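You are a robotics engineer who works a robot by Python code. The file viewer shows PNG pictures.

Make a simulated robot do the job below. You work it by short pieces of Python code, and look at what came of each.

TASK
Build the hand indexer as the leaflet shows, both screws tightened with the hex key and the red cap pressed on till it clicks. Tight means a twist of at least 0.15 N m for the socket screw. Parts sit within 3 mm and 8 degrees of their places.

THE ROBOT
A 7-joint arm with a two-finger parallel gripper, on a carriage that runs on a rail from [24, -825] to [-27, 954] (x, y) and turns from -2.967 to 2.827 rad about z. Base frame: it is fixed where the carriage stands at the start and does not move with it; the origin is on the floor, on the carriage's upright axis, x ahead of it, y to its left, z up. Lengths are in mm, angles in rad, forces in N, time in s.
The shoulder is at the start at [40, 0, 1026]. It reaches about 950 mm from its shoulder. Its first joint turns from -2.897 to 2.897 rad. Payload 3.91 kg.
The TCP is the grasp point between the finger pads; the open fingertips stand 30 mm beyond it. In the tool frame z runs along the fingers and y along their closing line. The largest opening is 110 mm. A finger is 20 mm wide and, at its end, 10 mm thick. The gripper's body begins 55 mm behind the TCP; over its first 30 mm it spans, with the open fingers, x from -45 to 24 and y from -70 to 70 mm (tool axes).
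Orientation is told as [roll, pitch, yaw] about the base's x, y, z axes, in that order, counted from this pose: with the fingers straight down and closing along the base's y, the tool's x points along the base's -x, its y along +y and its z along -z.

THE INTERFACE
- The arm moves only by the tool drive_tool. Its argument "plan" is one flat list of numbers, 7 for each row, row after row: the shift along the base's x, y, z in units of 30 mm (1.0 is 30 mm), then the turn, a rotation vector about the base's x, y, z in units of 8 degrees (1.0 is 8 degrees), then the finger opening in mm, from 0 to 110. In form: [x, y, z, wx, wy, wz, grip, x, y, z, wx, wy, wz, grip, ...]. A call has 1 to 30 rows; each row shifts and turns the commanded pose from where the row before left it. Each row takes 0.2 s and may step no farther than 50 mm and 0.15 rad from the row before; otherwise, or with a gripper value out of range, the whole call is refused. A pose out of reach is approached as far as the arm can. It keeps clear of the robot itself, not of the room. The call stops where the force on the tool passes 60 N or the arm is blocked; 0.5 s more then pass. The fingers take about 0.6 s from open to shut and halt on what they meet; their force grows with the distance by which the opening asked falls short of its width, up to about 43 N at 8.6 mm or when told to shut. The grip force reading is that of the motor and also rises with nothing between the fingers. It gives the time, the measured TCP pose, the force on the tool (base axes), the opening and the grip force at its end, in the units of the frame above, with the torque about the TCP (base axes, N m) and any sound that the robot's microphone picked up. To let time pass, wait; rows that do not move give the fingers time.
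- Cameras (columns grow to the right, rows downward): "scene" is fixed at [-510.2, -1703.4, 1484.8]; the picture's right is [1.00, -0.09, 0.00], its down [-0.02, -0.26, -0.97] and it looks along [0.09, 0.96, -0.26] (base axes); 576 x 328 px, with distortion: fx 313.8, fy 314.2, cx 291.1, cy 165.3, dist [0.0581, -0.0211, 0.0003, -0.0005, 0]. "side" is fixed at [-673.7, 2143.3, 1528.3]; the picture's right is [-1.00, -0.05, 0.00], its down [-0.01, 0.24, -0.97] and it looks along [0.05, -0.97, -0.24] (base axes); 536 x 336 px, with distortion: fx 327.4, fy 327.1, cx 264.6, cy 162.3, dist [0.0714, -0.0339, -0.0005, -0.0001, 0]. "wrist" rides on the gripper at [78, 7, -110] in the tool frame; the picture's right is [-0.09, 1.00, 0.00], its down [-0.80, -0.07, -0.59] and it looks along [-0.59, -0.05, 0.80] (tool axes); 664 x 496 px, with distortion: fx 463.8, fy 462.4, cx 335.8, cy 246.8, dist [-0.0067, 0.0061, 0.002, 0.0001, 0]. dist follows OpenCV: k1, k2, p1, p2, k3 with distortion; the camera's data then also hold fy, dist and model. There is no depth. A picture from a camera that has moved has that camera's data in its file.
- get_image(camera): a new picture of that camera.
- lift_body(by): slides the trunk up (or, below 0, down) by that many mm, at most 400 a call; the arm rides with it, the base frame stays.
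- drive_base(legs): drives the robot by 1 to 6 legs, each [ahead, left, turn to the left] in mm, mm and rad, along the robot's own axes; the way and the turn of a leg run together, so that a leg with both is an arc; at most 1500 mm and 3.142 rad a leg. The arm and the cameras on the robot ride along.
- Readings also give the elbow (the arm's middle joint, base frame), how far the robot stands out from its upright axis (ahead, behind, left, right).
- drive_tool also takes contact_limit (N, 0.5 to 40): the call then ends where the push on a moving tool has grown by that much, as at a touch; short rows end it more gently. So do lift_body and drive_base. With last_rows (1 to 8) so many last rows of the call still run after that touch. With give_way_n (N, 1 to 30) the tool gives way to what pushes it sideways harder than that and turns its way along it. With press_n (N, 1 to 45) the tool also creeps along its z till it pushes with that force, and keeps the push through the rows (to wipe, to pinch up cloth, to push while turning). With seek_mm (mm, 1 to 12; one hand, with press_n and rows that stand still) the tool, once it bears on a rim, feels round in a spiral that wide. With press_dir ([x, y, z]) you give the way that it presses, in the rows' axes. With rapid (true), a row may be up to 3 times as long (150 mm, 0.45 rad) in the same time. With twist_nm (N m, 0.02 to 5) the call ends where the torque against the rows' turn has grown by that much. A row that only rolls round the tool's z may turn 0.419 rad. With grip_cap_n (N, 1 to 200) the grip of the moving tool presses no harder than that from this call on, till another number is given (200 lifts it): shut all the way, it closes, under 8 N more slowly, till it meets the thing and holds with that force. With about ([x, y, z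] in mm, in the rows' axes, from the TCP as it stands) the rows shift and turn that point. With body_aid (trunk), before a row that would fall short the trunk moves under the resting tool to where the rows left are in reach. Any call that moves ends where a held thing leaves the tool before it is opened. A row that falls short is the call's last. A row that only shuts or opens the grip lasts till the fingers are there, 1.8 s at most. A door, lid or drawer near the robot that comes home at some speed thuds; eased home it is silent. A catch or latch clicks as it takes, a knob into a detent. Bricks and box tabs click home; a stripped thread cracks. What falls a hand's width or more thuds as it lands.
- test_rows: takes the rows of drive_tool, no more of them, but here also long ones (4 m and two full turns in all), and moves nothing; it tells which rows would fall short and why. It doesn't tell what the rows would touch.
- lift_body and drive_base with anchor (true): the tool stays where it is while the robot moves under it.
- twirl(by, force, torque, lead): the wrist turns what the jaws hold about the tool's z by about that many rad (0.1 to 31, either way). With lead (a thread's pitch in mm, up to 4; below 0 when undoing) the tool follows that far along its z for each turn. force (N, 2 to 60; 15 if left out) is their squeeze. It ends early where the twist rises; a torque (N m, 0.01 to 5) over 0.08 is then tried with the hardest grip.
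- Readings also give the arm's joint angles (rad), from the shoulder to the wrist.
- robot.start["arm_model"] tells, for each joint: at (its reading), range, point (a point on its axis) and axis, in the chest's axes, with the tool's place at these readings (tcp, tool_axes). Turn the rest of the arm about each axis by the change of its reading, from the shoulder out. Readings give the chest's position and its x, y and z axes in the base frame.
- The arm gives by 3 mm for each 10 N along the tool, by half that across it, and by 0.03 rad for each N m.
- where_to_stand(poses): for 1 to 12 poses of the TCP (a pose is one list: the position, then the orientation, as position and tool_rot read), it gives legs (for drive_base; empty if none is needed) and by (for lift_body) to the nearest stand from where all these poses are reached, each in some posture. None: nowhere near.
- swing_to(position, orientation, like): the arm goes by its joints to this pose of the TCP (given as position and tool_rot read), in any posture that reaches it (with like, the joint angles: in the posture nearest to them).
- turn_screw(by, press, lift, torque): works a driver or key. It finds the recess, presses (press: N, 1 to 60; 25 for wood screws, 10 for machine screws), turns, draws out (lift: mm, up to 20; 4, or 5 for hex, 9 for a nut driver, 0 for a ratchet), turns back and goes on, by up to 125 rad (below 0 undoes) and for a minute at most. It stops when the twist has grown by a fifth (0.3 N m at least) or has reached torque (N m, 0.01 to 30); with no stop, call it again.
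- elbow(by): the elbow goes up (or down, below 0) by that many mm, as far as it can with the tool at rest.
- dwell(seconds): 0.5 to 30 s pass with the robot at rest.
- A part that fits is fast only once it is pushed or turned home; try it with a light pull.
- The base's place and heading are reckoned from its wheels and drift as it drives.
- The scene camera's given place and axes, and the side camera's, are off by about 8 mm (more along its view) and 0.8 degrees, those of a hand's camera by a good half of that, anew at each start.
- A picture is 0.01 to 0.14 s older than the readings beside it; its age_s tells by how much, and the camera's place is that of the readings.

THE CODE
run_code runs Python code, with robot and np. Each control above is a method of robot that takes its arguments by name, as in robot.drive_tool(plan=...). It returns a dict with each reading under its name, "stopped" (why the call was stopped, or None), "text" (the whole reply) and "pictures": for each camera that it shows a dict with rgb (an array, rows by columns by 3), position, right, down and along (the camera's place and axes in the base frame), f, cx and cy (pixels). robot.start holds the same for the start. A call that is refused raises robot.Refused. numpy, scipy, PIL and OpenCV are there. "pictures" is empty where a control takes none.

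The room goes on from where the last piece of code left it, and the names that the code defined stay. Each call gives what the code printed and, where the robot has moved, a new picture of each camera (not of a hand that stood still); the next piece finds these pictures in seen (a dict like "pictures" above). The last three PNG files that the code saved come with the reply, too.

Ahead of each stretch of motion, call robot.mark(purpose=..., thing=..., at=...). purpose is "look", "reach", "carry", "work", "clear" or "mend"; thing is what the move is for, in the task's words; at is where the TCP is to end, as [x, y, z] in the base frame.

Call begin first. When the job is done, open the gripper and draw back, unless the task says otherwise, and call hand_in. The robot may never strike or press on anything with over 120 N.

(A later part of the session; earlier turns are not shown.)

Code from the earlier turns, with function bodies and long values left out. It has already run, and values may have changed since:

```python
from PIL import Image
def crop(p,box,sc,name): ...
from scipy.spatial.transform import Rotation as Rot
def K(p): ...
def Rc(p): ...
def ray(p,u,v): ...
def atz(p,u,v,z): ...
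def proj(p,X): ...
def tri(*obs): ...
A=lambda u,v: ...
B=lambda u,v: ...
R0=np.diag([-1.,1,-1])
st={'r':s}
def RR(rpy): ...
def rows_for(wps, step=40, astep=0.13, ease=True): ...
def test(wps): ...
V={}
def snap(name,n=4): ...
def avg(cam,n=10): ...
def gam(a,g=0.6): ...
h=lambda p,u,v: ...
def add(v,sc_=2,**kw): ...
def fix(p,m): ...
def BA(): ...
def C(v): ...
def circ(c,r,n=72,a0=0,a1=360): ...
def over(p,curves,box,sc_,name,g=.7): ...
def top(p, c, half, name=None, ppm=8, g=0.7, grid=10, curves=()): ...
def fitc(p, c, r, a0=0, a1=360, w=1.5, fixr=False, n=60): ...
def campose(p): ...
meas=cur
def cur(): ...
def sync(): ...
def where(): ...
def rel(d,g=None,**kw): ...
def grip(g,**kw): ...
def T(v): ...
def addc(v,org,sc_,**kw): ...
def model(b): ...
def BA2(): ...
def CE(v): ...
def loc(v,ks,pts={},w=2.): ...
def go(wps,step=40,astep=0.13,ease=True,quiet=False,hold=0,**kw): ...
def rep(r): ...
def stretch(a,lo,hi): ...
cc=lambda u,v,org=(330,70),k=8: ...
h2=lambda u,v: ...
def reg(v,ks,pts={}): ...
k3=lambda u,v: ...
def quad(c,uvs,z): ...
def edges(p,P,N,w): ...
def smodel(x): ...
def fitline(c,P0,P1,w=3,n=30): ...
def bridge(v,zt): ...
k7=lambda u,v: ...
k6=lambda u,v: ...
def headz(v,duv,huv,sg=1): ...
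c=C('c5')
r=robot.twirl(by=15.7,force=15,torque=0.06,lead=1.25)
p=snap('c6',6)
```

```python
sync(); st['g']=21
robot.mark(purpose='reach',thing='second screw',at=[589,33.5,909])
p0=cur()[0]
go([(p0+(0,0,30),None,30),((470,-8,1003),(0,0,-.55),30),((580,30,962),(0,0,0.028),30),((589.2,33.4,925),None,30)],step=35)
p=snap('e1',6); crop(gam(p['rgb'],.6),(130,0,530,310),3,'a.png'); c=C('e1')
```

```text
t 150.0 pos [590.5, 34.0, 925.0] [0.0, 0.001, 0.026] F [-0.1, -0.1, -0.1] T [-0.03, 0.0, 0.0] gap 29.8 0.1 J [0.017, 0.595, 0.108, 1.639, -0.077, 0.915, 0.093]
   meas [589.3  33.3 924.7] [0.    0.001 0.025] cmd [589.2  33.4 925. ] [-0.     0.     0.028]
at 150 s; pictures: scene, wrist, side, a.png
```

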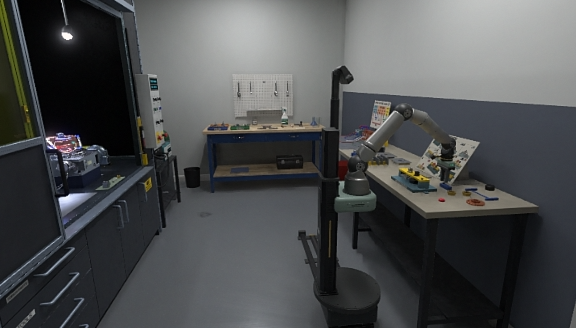

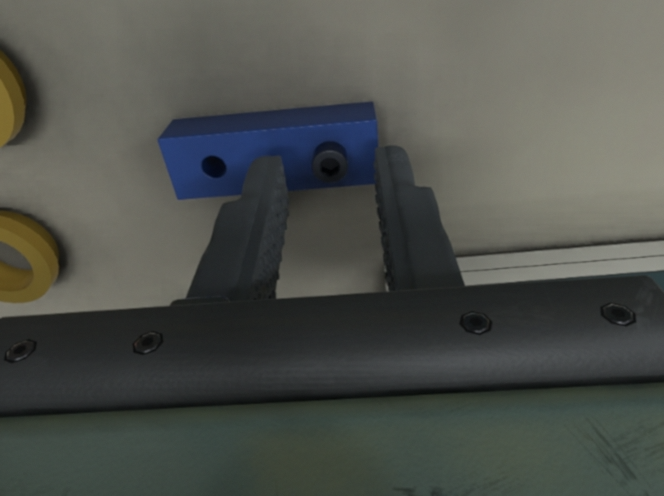

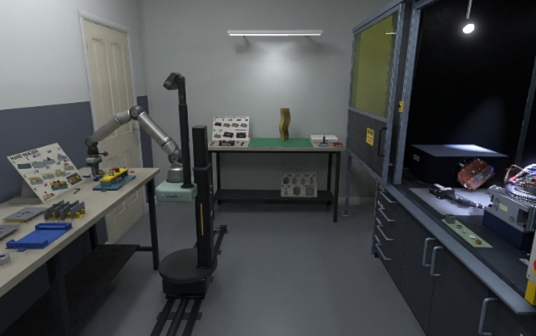

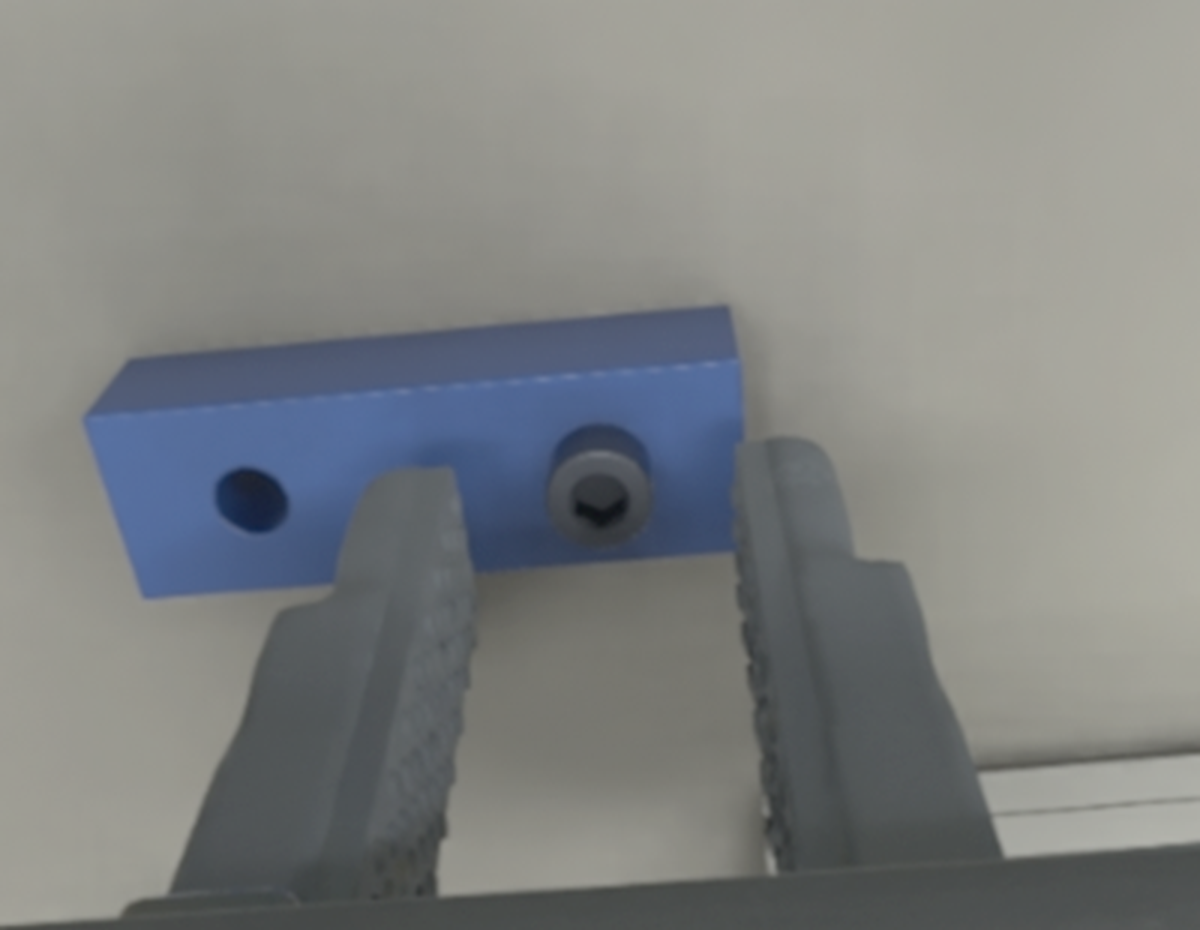

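```python
for z in(878,880): print(np.linalg.norm(atz(c,*k3(84,419),z)-atz(c,*k3(741,360),z)))
a=fitc(c,atz(c,*k3(600,499),886.5),6.5,-90,90,w=.7)[0]; d=a-meas()[0]; print(a,d)
rel((d[0],d[1],-15),24,step=8,contact_limit=5); grip(7)
robot.mark(purpose='carry',thing='second screw',at=[436.4,219.5,967])
p0=cur()[0]
go([(p0+(0,0,45),None,None),((555,80,1000),None,None),((452,205,1008),None,None),((436.4,219,992),None,None)],step=30)
p=snap('e2',6); crop(gam(p['rgb'],.6),(130,0,530,310),3,'a.png');crop(gam(p['rgb'],.5),(270,120,390,230),7,'c.png')
```

```text
79.8860187871432
78.88252821670277
[588.866  32.97  886.5  ] [ -0.389  -0.367 -38.173]
t 151.3 pos [588.6, 33.0, 909.8] [0.0, -0.001, 0.026] F [0.3, -0.6, 2.2] T [-0.02, -0.07, -0.04] gap 24.0 0.0 J [0.016, 0.614, 0.106, 1.653, -0.08, 0.88, 0.096]
   meas [587.7  33.7 910.9] [0.    0.002 0.027] cmd [588.8  33.  910. ] [-0.     0.     0.028]
t 152.0 pos [588.5, 33.2, 910.0] [0.001, -0.002, 0.026] F [-0.1, 0.5, 3.5] T [0.03, 0.02, -0.03] gap 12.0 21.1 J [0.016, 0.613, 0.106, 1.653, -0.08, 0.878, 0.096]
    ['mean force: [0.24, 0.0, 3.22]']
   meas [589.1  33.3 910.6] [-0.    -0.003  0.025] cmd [588.8  33.  910. ] [-0.     0.     0.028]
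t 155.1 pos [434.4, 220.8, 992.1] [0.001, -0.002, 0.026] F [-0.9, 0.1, 0.1] T [0.02, 0.01, -0.04] gap 11.9 20.6 J [-0.321, 0.283, 0.218, 1.932, -0.077, 0.932, 0.55]
   meas [436.3 219.5 993.1] [ 0.001 -0.003  0.027] cmd [436.4 219.  992. ] [-0.     0.     0.028]
at 155 s; pictures: scene, wrist, side, a.png, c.png
```

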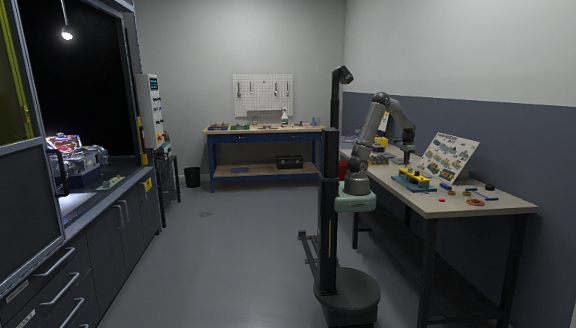

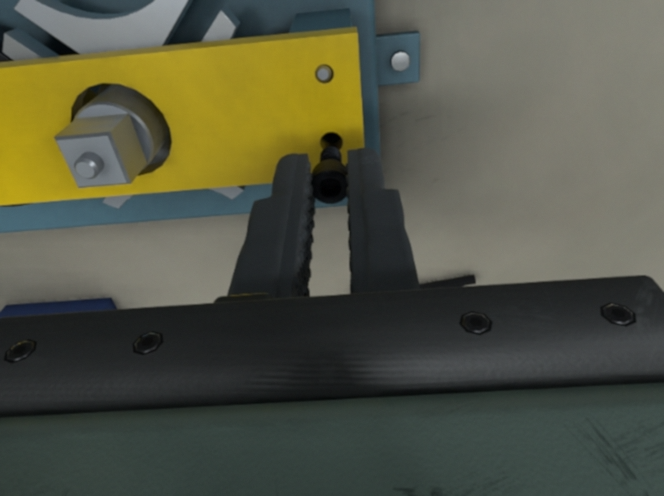

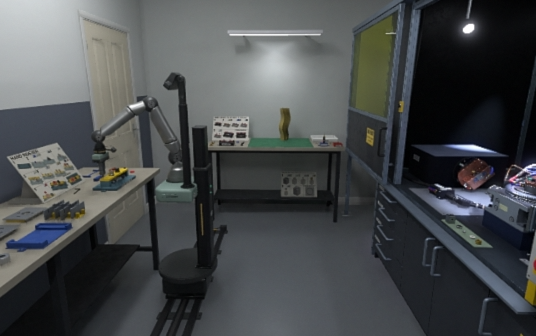

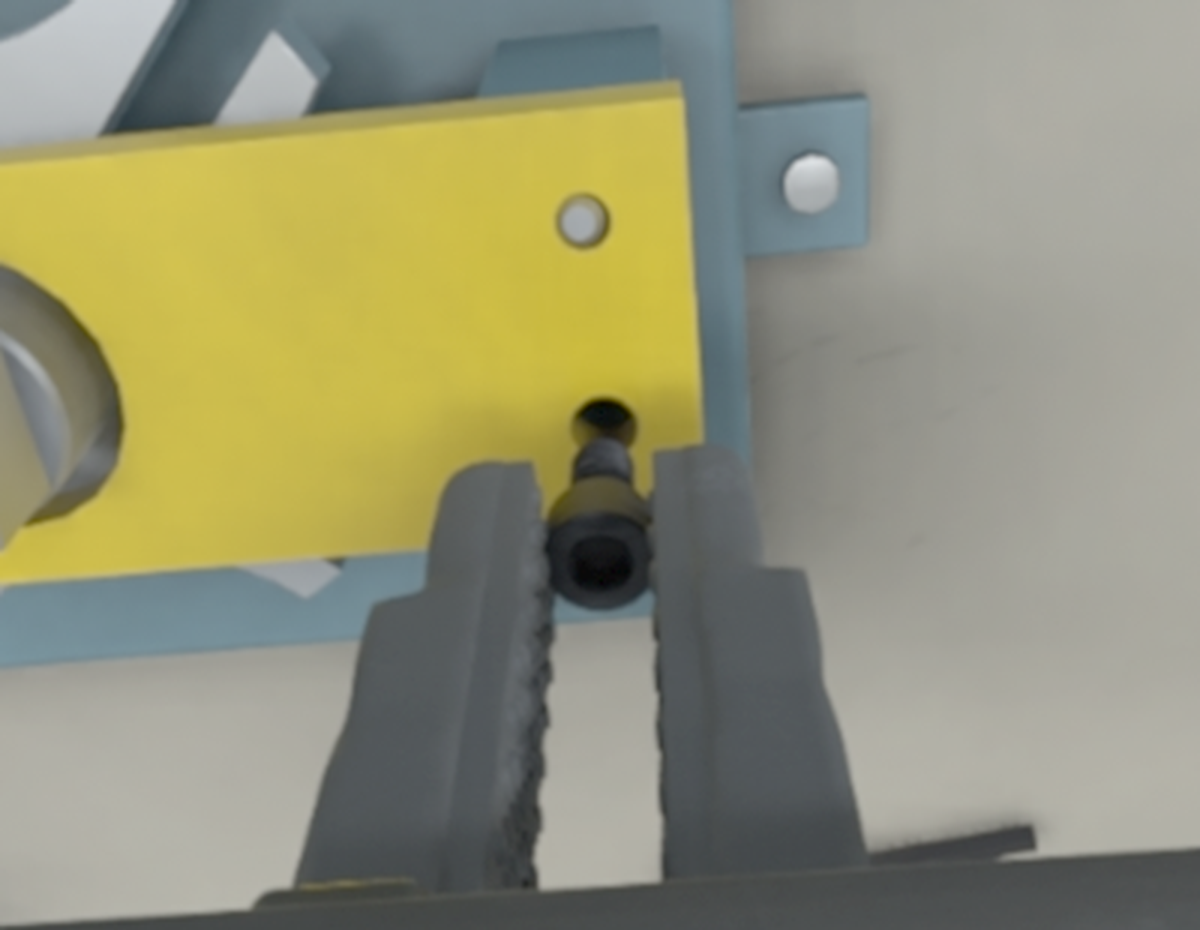

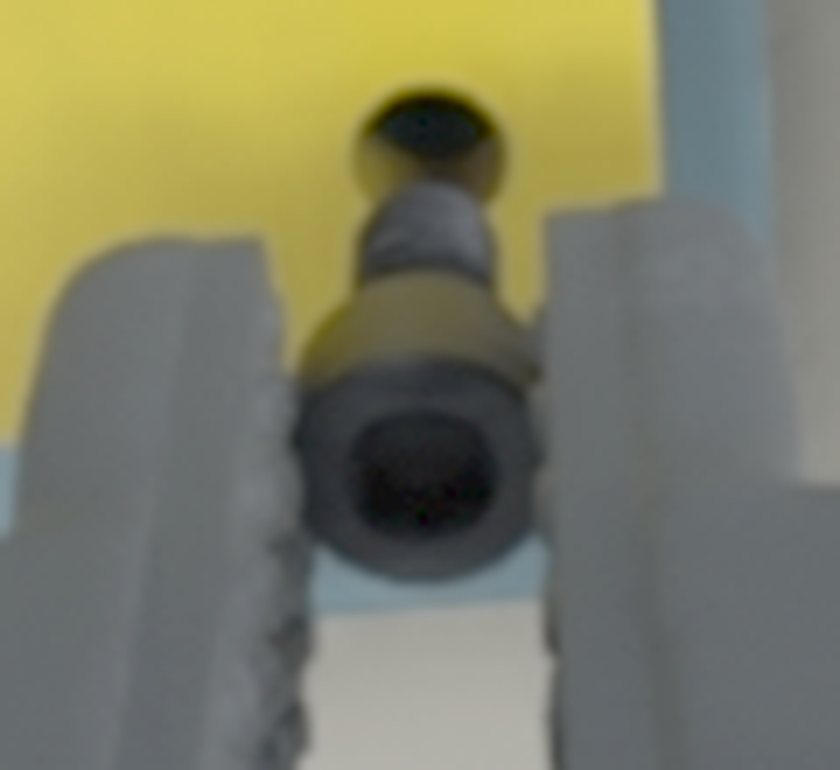

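```python
c=C('e2')
hq=fitc(c,atz(c,*k7(431,155),931),4.35,70,290,w=.8);print(hq,fitc(c,atz(c,*k3(583,221),931),3.25,w=.8))
tq=fitc(c,atz(c,*k7(427,250),946.3),4,70,290,w=.6,fixr=True);print(tq,fitc(c,atz(c,*k7(420,473),970.3),6.5,-50,50,w=.8,fixr=True))
d=hq[0]-tq[0];print(d)
assert np.linalg.norm(d[:2])<2.5
p0=cur()[0]
go([(p0+(d[0]*.7,d[1],-8),None,None),(p0+(d[0]*.7,d[1]-.2,-30),None,None)],step=6,ease=False,contact_limit=5)
p=snap('e3',4); crop(gam(p['rgb'],.5),(230,90,410,230),6,'a.png')
```

```text
(array([437.731, 219.49 , 931.   ]), np.float64(4.47), 0.03) (array([410.438, 218.769, 931.   ]), np.float64(3.4), 0.0)
(array([436.413, 219.56 , 946.3  ]), 4, 0.11) (array([435.89 , 219.587, 970.3  ]), 6.5, 0.04)
[  1.318  -0.069 -15.3  ]
t 157.0 pos [436.4, 218.8, 967.0] [0.002, 0.0, 0.026] F [-0.5, 0.6, -0.4] T [0.03, 0.02, 0.01] gap 12.0 21.3 J [-0.325, 0.323, 0.211, 1.957, -0.086, 0.869, 0.555]
    ["stopped in row 6: the force on the tool changed by as much as was asked; the commanded pose now lies on the row's line, as far along as the tool got"]
   meas [436.9 219.5 967.5] [ 0.002 -0.001  0.025] cmd [437.3 218.8 967.5] [-0.     0.     0.028]
at 157 s; pictures: scene, wrist, side, a.png
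```

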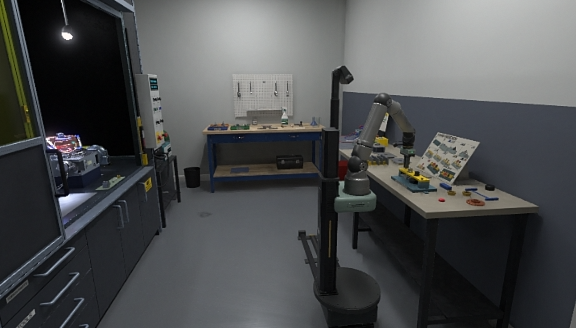

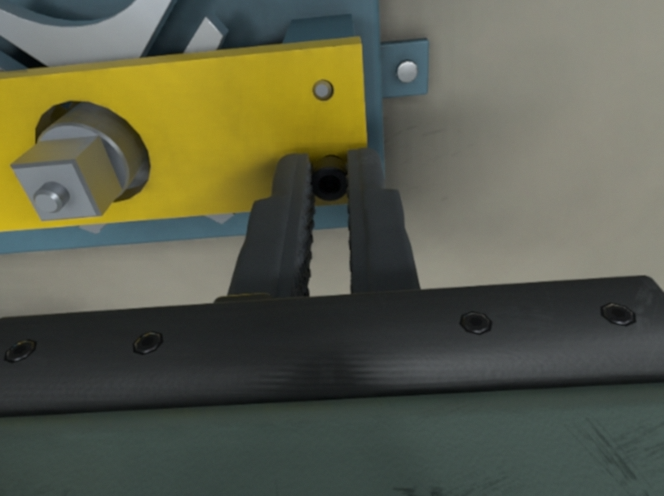

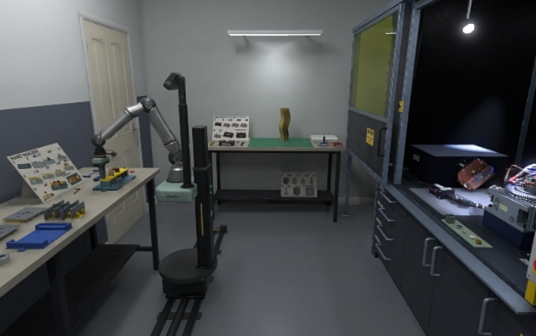

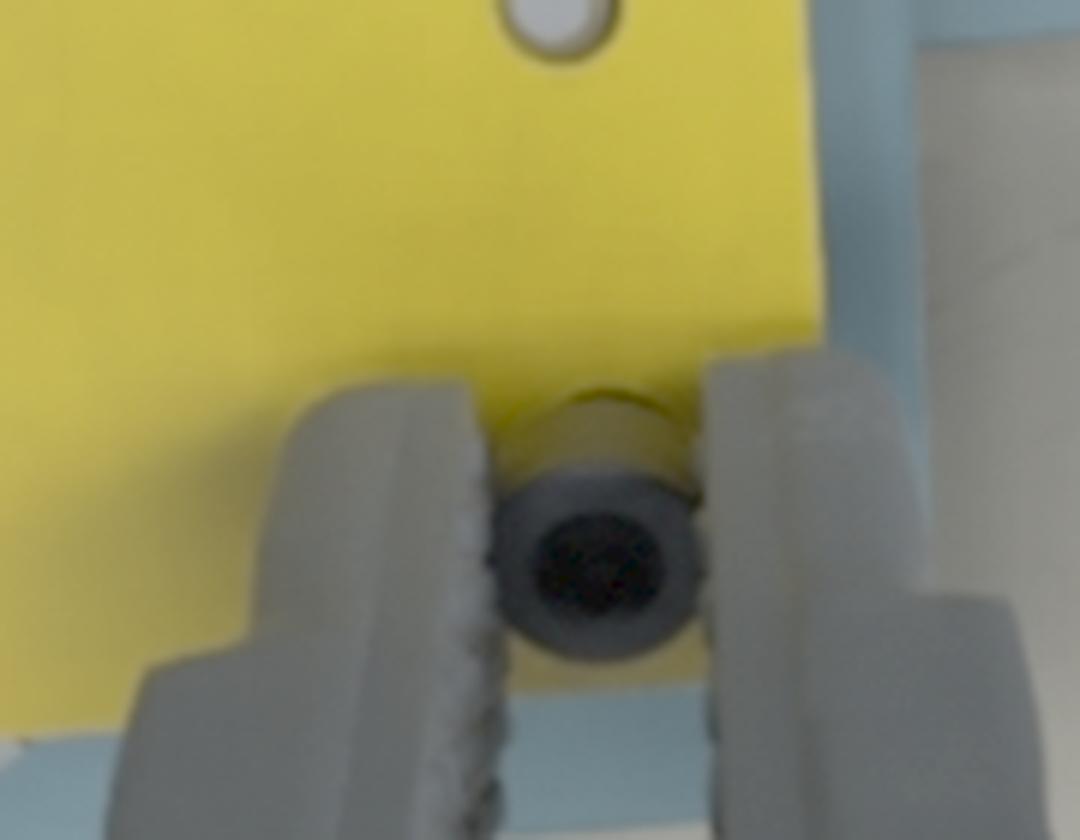

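```python
robot.mark(purpose='work',thing='second screw',at=[436.8,219.3,962.5])
r=robot.twirl(by=29,force=15,torque=0.06,lead=1.25); st['r']=r; rep(r); sync(); where(); st['g']=round(r['finger_gap'])
p=snap('e4',8); crop(gam(p['rgb'],.5),(230,90,410,230),6,'a.png')
```

```text
t 218.4 pos [435.9, 219.3, 964.1] [0.001, 0.011, 0.847] F [0.6, 0.6, -0.3] T [0.0, 0.02, -0.04] gap 20.0 0.1 J [-0.267, 0.335, 0.284, 1.958, -0.126, 0.874, -0.23]
    ['mean force: [0.2, -0.19, 0.22]', 'fingers rolled: 25.22', 'strokes: 11', 'stopped: the twist at the wrist rose to the torque asked for']
   meas [435.5 218.8 964. ] [-0.     0.01   0.848] cmd [435.7 219.1 964. ] [0.    0.011 0.848]
at 218 s; pictures: scene, wrist, side, a.png
```

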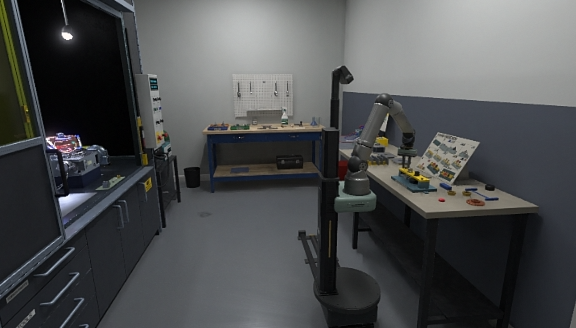

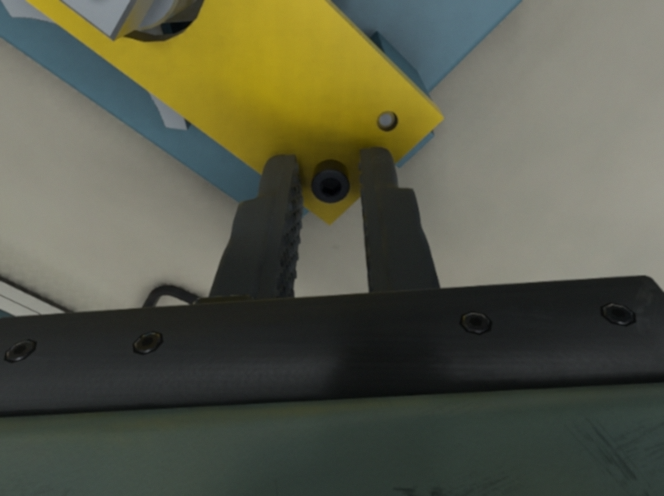

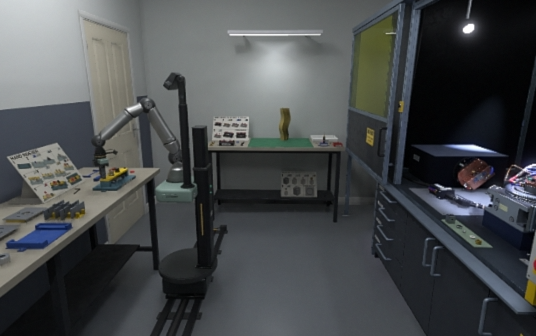

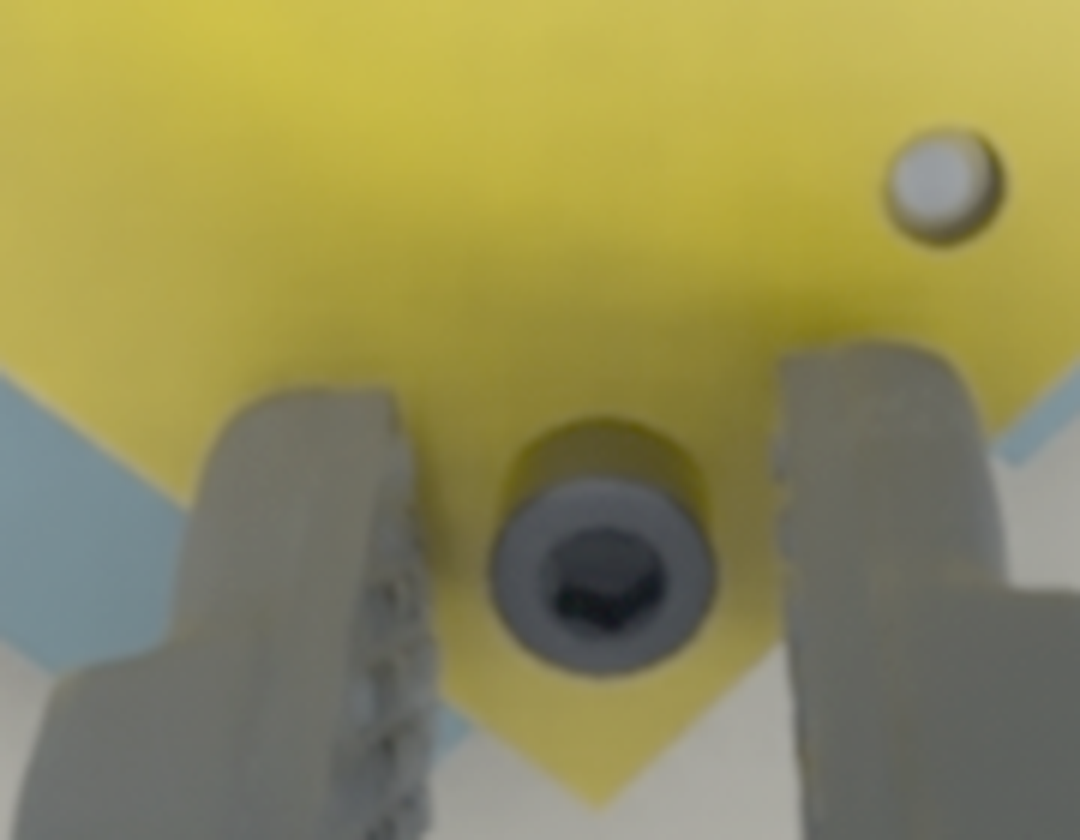

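```python
p=snap('e4',20)
def sock(v,uv,z,name=None):
    c=C(v); a=fitc(c,atz(c,*uv,z),6.5,w=.6); q=dict(c); q['rgb']=stretch(c['rgb'],0,70)
    im=top(q,a[0],8,None,ppm=35,g=.7,grid=0); print(v,a); return im
Image.fromarray(np.hstack([sock('c6',k6(602,587),939.5),sock('e4',k6(602,577),939.5)])).save('a.png')
Image.fromarray(np.hstack([sock('c5',k6(603,582),942),sock('c1',k3(593,494),887)])).save('b.png')
c=C('s1')
for z in(863,):
    L1=fitline(c,[573.8,305,z],[585,235,z],w=1.5);L2=fitline(c,[568,305,z],[579.5,235,z],w=1.5);print(L1,L2)
crop(stretch(V['s2']['rgb'],0,110),(25,200,185,320),8,'c.png')
```

```text
c6 (array([419.296, -24.272, 939.5  ]), np.float64(6.46), 0.06)
e4 (array([435.605, 219.026, 939.5  ]), np.float64(6.38), 0.06)
c5 (array([418.995, -25.589, 942.   ]), np.float64(6.36), 0.09)
c1 (array([589.481,  -9.776, 887.   ]), np.float64(6.41), 0.09)
(array([574.782, 305.156, 863.   ]), array([586.932, 235.311, 863.   ])) (array([568.09 , 305.015, 863.   ]), array([580.197, 235.115, 863.   ]))
at 218 s; pictures: a.png, b.png, c.png
```

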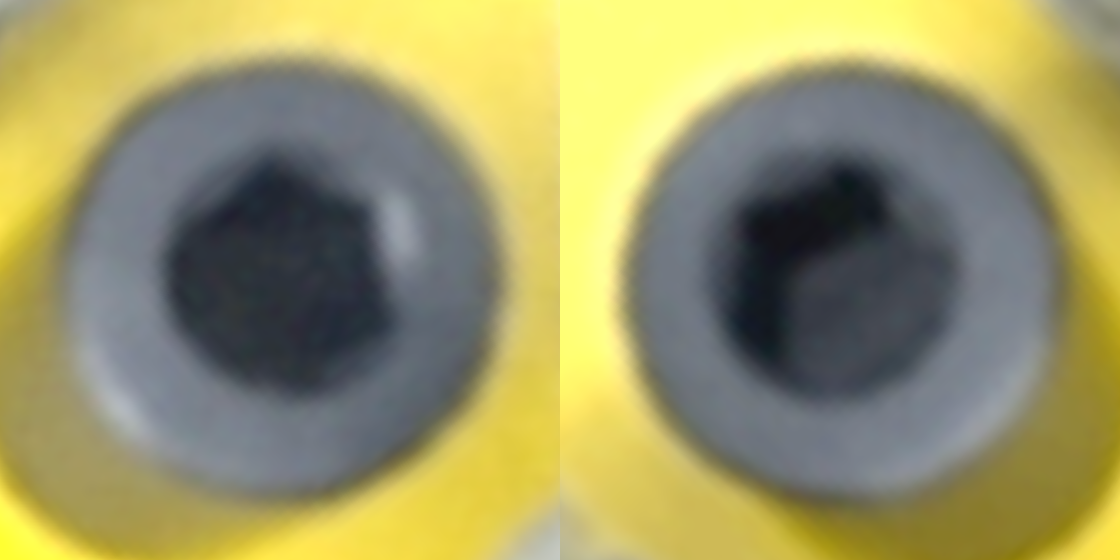

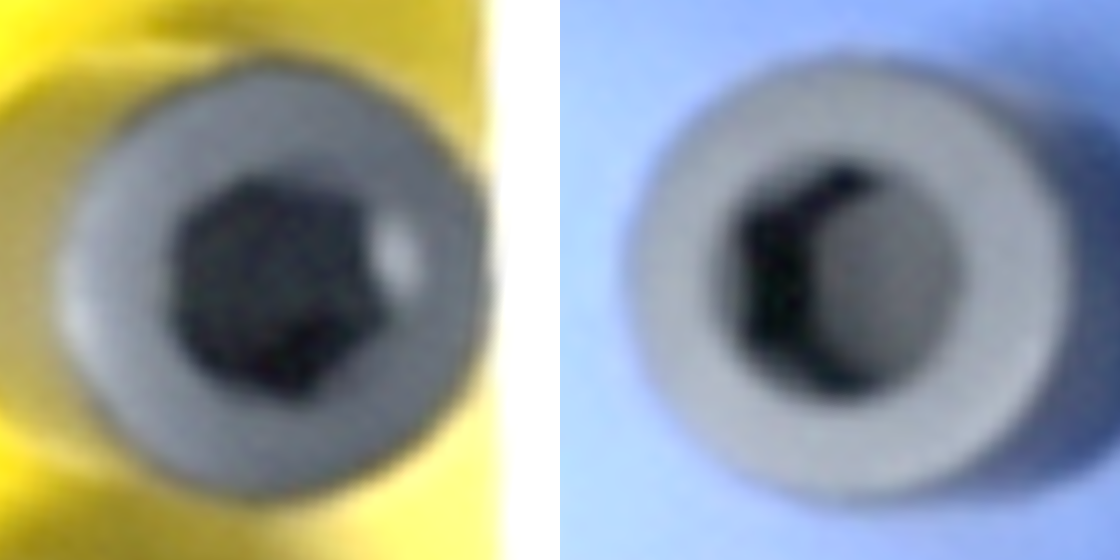

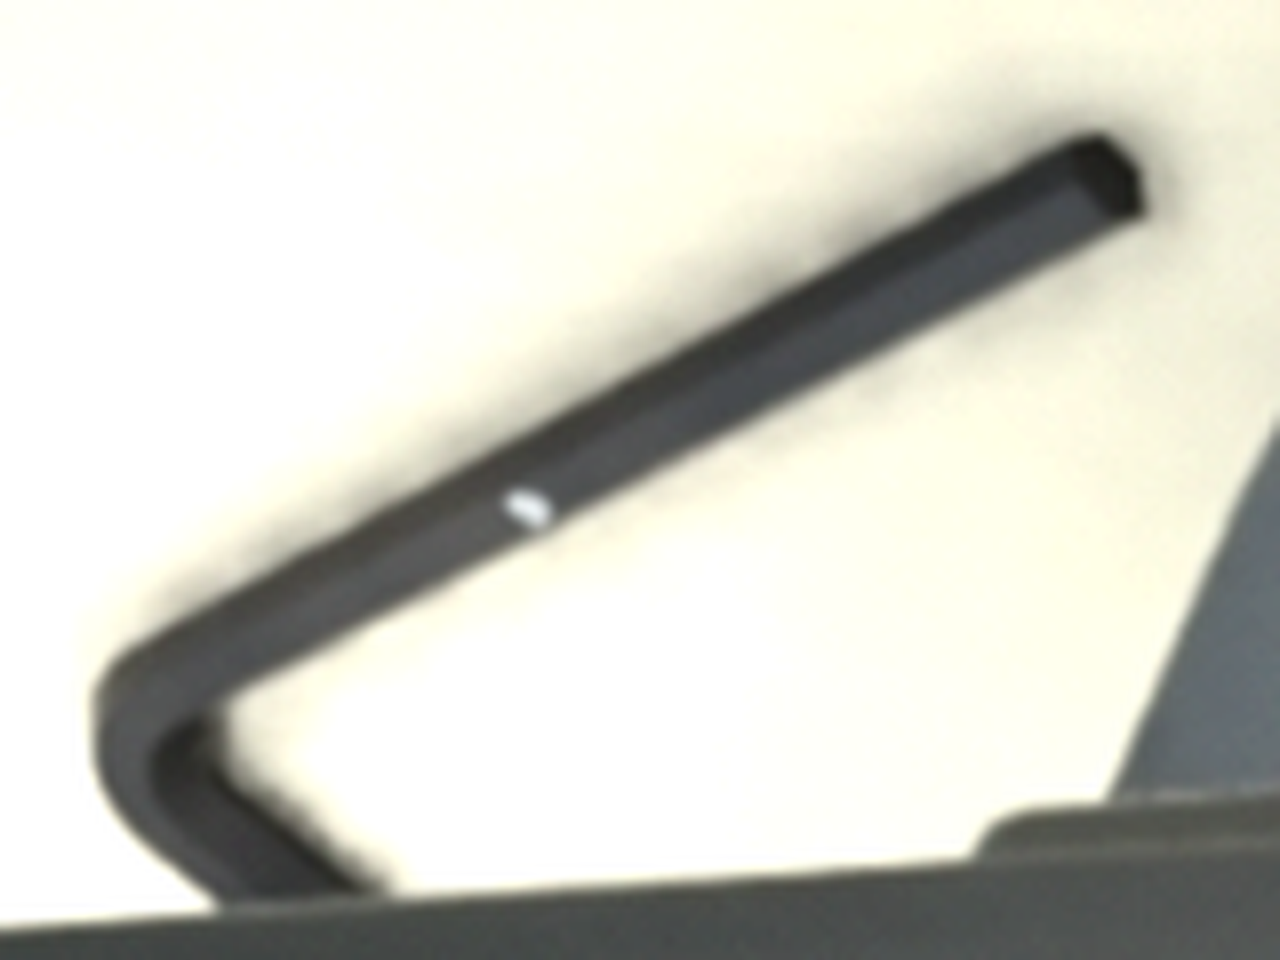

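```python
def Rh(adeg):
    a=np.radians(adeg); z=np.array([np.cos(a),np.sin(a),0]); y=np.array([0,0,1.]); return Rot.from_matrix(np.c_[np.cross(y,z),y,z]@R0)
def Mt(R): return R.as_matrix()@R0
tipT=np.array([40,-34.,27.3])
def kp(S,adeg,dz=0): R=Rh(adeg); return (np.array(S)+(0,0,dz)-Mt(R)@tipT,R,0)
SL=np.array([436.2,219.3,939.]);SR=np.array([419,-25,939.])
YK=np.radians(99.85)
pre=[((436,219,1000),None,30),((579,262,940),(0,0,YK),30),((579,262,890),None,0),((570,262,1020),None,0)]
for aL in(-35,-95):
    print(aL,np.degrees((Rh(aL)*RR((0,0,YK)).inv()).magnitude())); test(pre+[kp(SL,aL,60),kp(SL,aL,-4),kp(SL,aL-40,-4)])
    for aR in(97,37,-23):
        print('   ',aR,end=' '); test(pre+[kp(SL,aL,60),kp(SL,aL,-4),kp(SL,aL-25,-4),kp(SL,aL-25,100),kp(SR,aR,100),kp(SR,aR,-4),kp(SR,aR-40,-4)])
print([atz(C('d1'),*h2(*q),z) for q,z in[((1160,348),860),((1232,440),905),((1215,95),860)]])
```

```text
-35 148.70208981021736
every row is in reach
    97 would fall short: row 11, 12, 13, 14, 15 (row 11: joint 4 at its end (1 is at the shoulder); short by 22.0 mm and 0.192 rad; another posture of the arm reaches the last pose; with body_aid the robot looks for a place from which the rows are in reach)
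    37 would fall short: row 11, 12, 13, 14 (row 11: joint 4 at its end (1 is at the shoulder); short by 50.0 mm and 0.279 rad; the last pose is in reach with the trunk moved by -350.0 mm; with body_aid the robot looks for a place from which the rows are in reach)
    -23 would fall short: row 11, 12, 13 (row 11: joint 4 at its end (1 is at the shoulder); short by 131.0 mm and 0.297 rad; another posture of the arm reaches the last pose; with body_aid the robot looks for a place from which the rows are in reach)
-95 111.83008485324277
would fall short: row 8 (row 8: joint 6 at its end (1 is at the shoulder); short by 21.0 mm and 0.454 rad; no clear posture reaches the last pose from here; it does with the tool turned by [0.262, -0.262, 0.367] rad about the base axes; with body_aid the robot looks for a place from which the rows are in reach)
    97 would fall short: row 8, 9, 10, 11, 12, 13, 14 (row 8: joint 6, 7 at its end (1 is at the shoulder); short by 10.0 mm and 0.192 rad; another posture of the arm reaches the last pose; with body_aid the robot looks for a place from which the rows are in reach)
    37 would fall short: row 8, 9, 10, 11, 12, 13, 14 (row 8: joint 6, 7 at its end (1 is at the shoulder); short by 10.0 mm and 0.192 rad; the last pose is in reach with the trunk moved by -350.0 mm; with body_aid the robot looks for a place from which the rows are in reach)
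    -23 would fall short: row 8, 9, 10, 11, 12, 13 (row 8: joint 6, 7 at its end (1 is at the shoulder); short by 10.0 mm and 0.192 rad; another posture of the arm reaches the last pose; with body_aid the robot looks for a place from which the rows are in reach)
[array([465.468, 562.96 , 860.   ]), array([472.375, 566.432, 905.   ]), array([386.59, 561.06, 860.  ])]
at 218 s; pictures: scene, wrist, side
```

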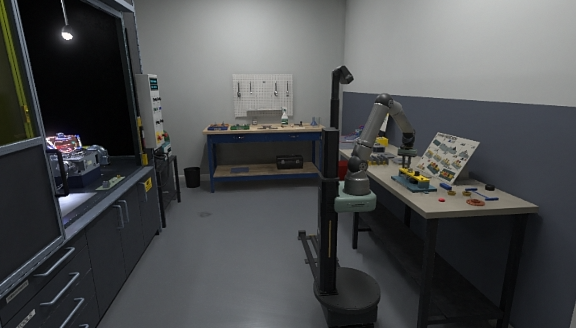

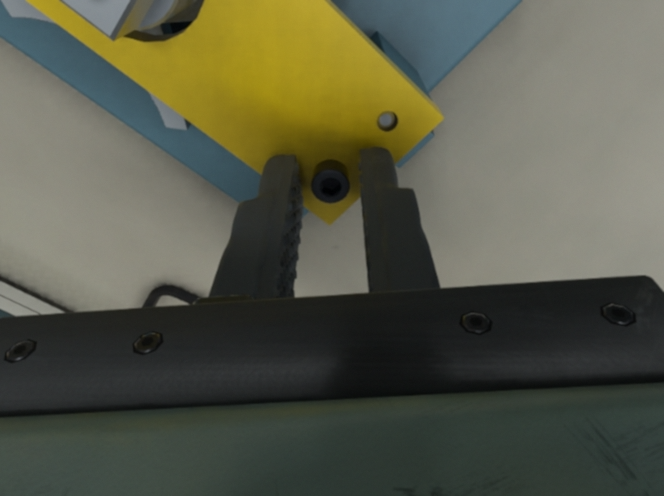

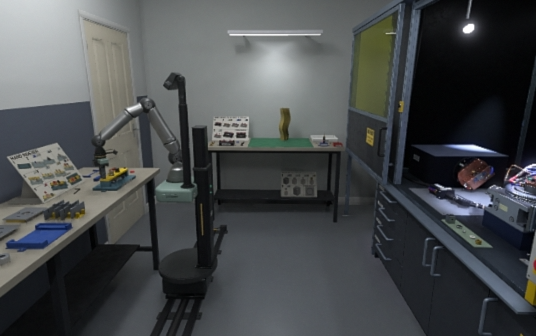

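```python
robot.mark(purpose='reach',thing='hex key',at=[579,262,890.5])
p0=cur()[0]
go([(p0+(0,0,25),None,28),((480,232,998),(0,0,1.15),28),((570,259,950),(0,0,YK-.05),28),((579,262,903),(0,0,YK),28)],step=30)
p=snap('k1',8); crop(gam(p['rgb'],.6),(130,0,530,310),3,'a.png'); c=C('k1')
L1=fitline(c,[577.4,290,863],[586.9,235,863],w=3);L2=fitline(c,[570.7,290,863],[580.2,235,863],w=3);print(L1,L2)
top(c,(595,258,863),(32,48),'b.png',ppm=12,g=.5)
```

```text
t 221.2 pos [577.6, 261.0, 902.0] [0.001, 0.003, 1.743] F [-0.1, 0.5, 0.5] T [0.01, -0.01, -0.03] gap 27.8 0.0 J [-0.197, 0.768, 0.396, 1.449, -0.33, 0.991, -1.066]
   meas [577.8 260.4 902.7] [0.001 0.003 1.742] cmd [579. 262. 903.] [0.    0.    1.743]
(array([577.486, 290.015, 863.   ]), array([587.111, 235.036, 863.   ])) (array([570.652, 289.992, 863.   ]), array([580.219, 235.003, 863.   ]))
at 221 s; pictures: scene, wrist, side, a.png, b.png
```

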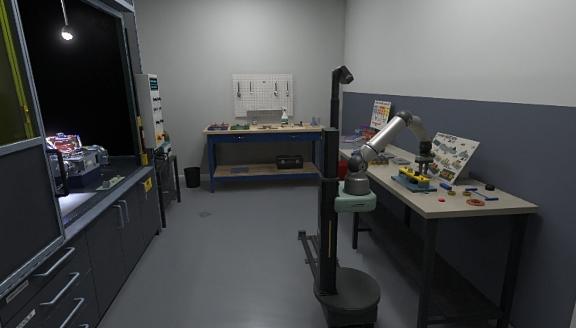

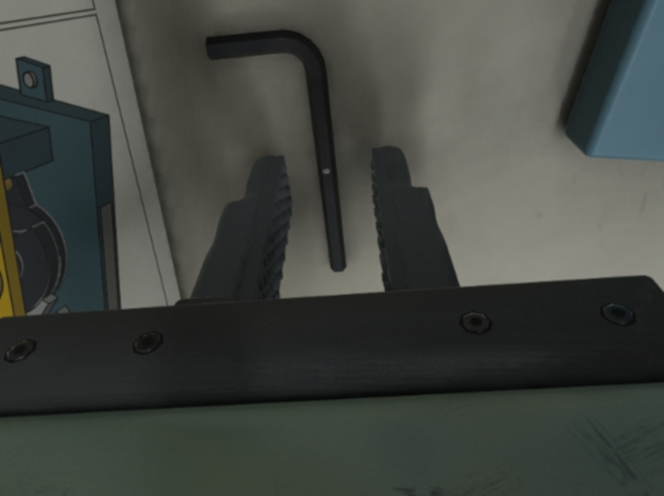

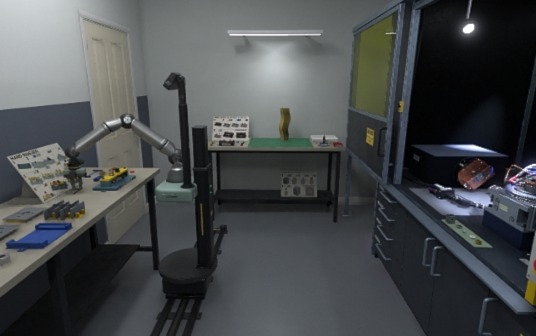

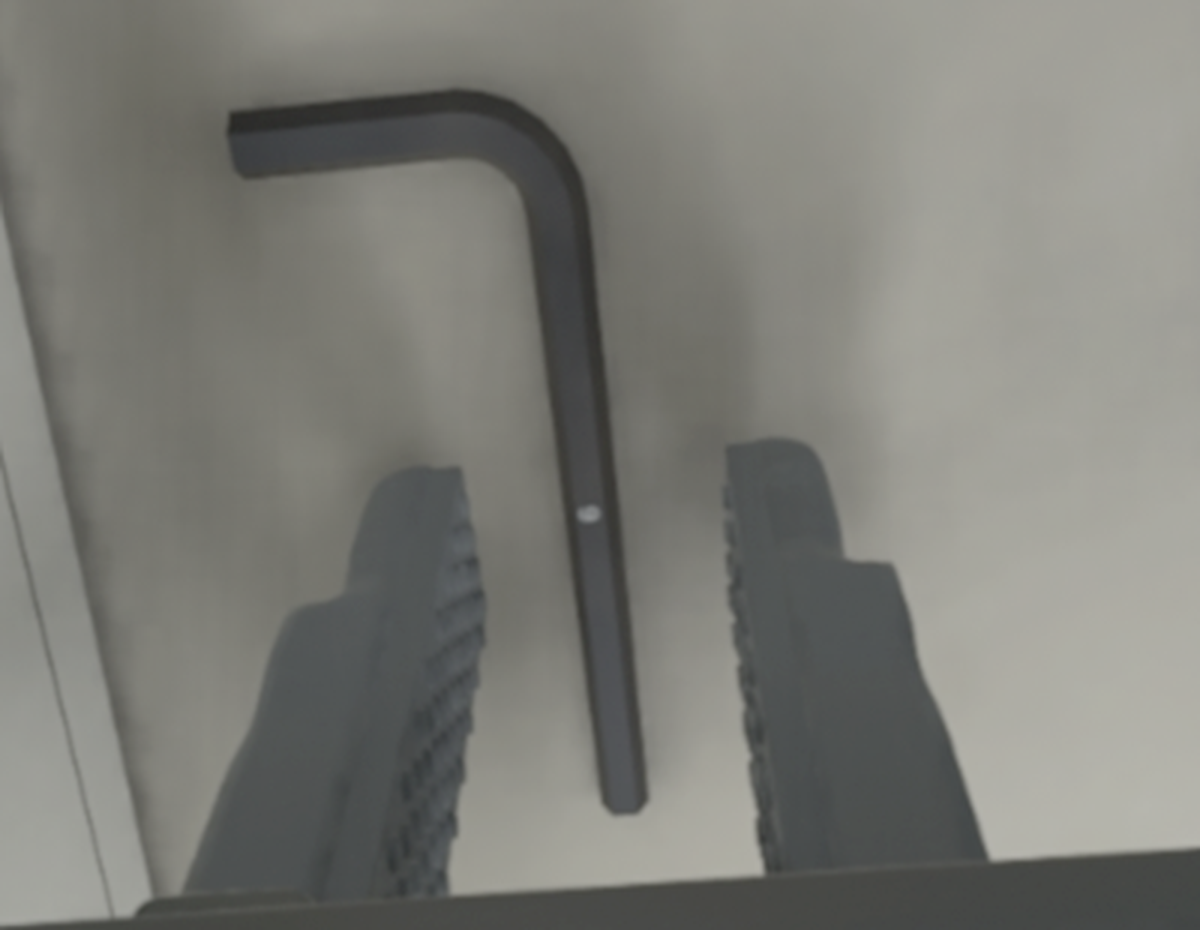

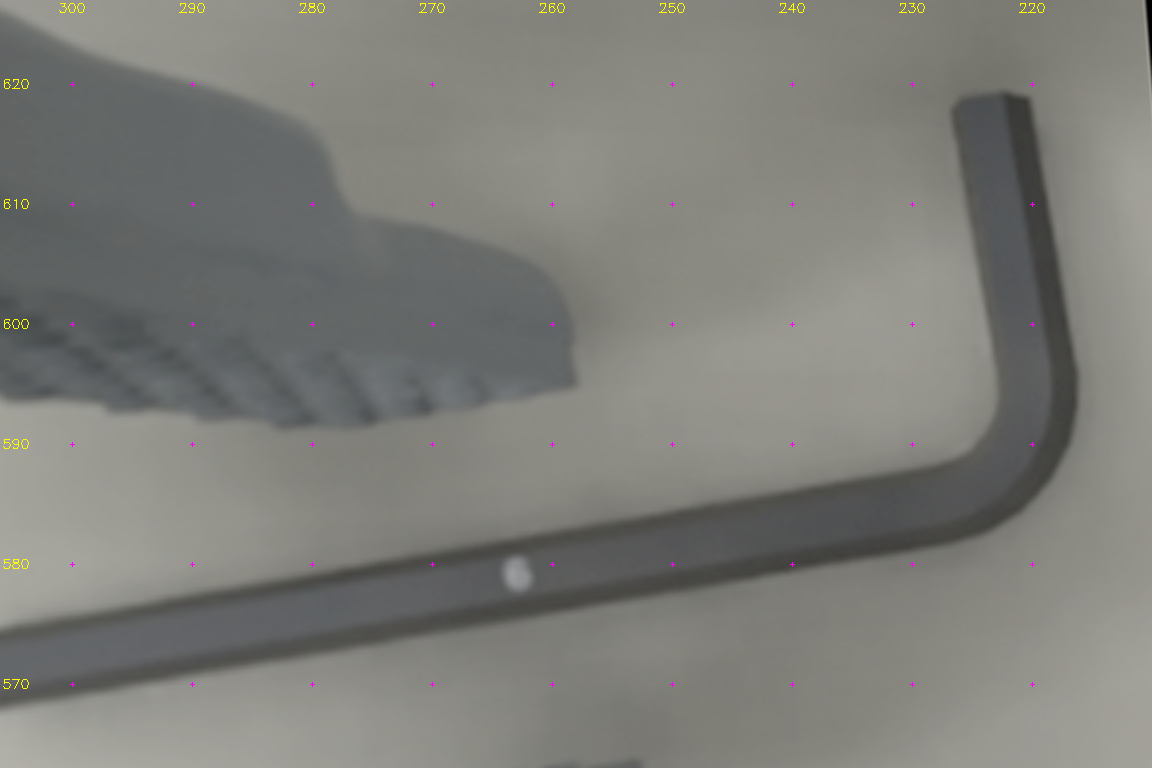

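```python
p0=cur()[0]
go([(p0+(1.8,-3,-8),None,18),(p0+(1.8,-3,-14.5),None,18)],step=2.2,ease=False,contact_limit=3)
p=snap('k2',4); c=C('k2')
L1=fitline(c,[584.5,250,863],[587,232,863],w=2.5);L2=fitline(c,[577.6,250,863],[580.7,232,863],w=2.5);print(L1,L2)
```

```text
t 223.2 pos [578.7, 258.4, 890.1] [0.001, 0.003, 1.743] F [-0.3, 0.0, 0.4] T [0.03, 0.01, 0.0] gap 17.8 0.1 J [-0.195, 0.785, 0.389, 1.456, -0.335, 0.967, -1.066]
    ["stopped in row 7: the force on the tool changed by as much as was asked; the commanded pose now lies on the row's line, as far along as the tool got"]
   meas [578.7 257.3 891.2] [0.002 0.003 1.741] cmd [580.8 259.  890.7] [0.    0.    1.743]
(array([583.902, 249.918, 863.   ]), array([587.004, 231.999, 863.   ])) (array([576.972, 249.892, 863.   ]), array([580.03 , 231.885, 863.   ]))
at 223 s; pictures: scene, wrist, side
```

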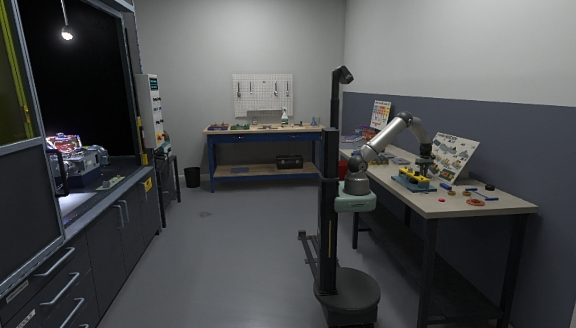

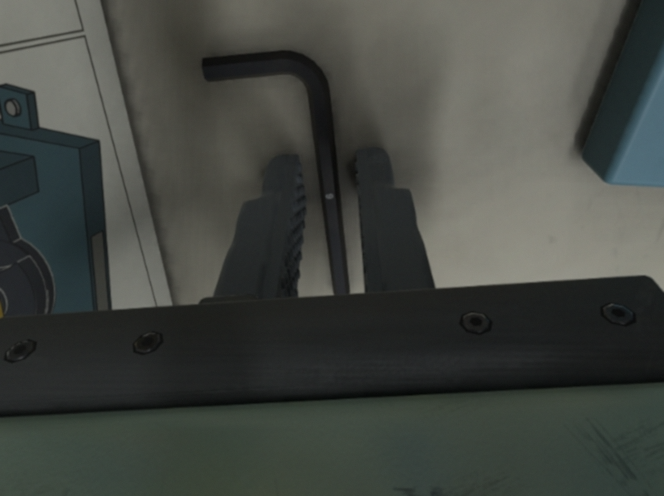

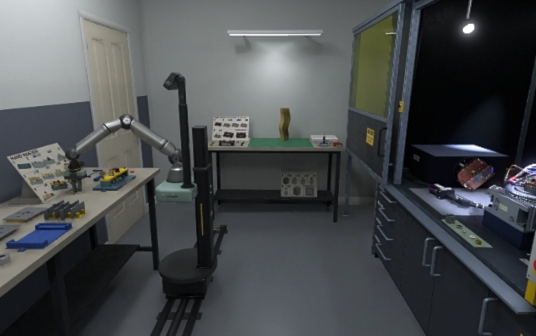

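```python
rel((0.3,0,-0.4),0,hold=3)
p=snap('k3',8); KP=cur()[0].copy()
robot.mark(purpose='carry',thing='hex key',at=[390,202,975])
go([(KP+(0,0,20),None,None),(KP+(-15,-2,70),None,None)],step=20)
p=snap('k4',8)
crop(np.hstack([gam(V[k]['rgb'],.5)[20:300,170:430] for k in('k3','k4')]),(0,0,520,280),3,'a.png')
```

```text
t 224.4 pos [578.7, 258.4, 890.1] [0.001, 0.001, 1.743] F [-0.7, -0.9, 2.8] T [0.04, -0.01, 0.01] gap 6.0 43.0 J [-0.195, 0.785, 0.389, 1.456, -0.335, 0.967, -1.068]
    ['mean force: [-0.21, -0.27, 2.49]']
   meas [578.7 257.3 891.2] [0.002 0.002 1.741] cmd [581.1 259.  890.3] [0.    0.    1.743]
t 225.7 pos [566.2, 255.1, 959.4] [0.001, 0.003, 1.743] F [-0.6, 0.4, 0.7] T [-0.01, -0.03, -0.02] gap 6.0 42.8 J [-0.176, 0.665, 0.422, 1.464, -0.295, 1.077, -1.082]
   meas [565.  256.1 961.7] [0.    0.003 1.742] cmd [566.1 257.  960.3] [0.    0.    1.743]
at 226 s; pictures: scene, wrist, side, a.png
```

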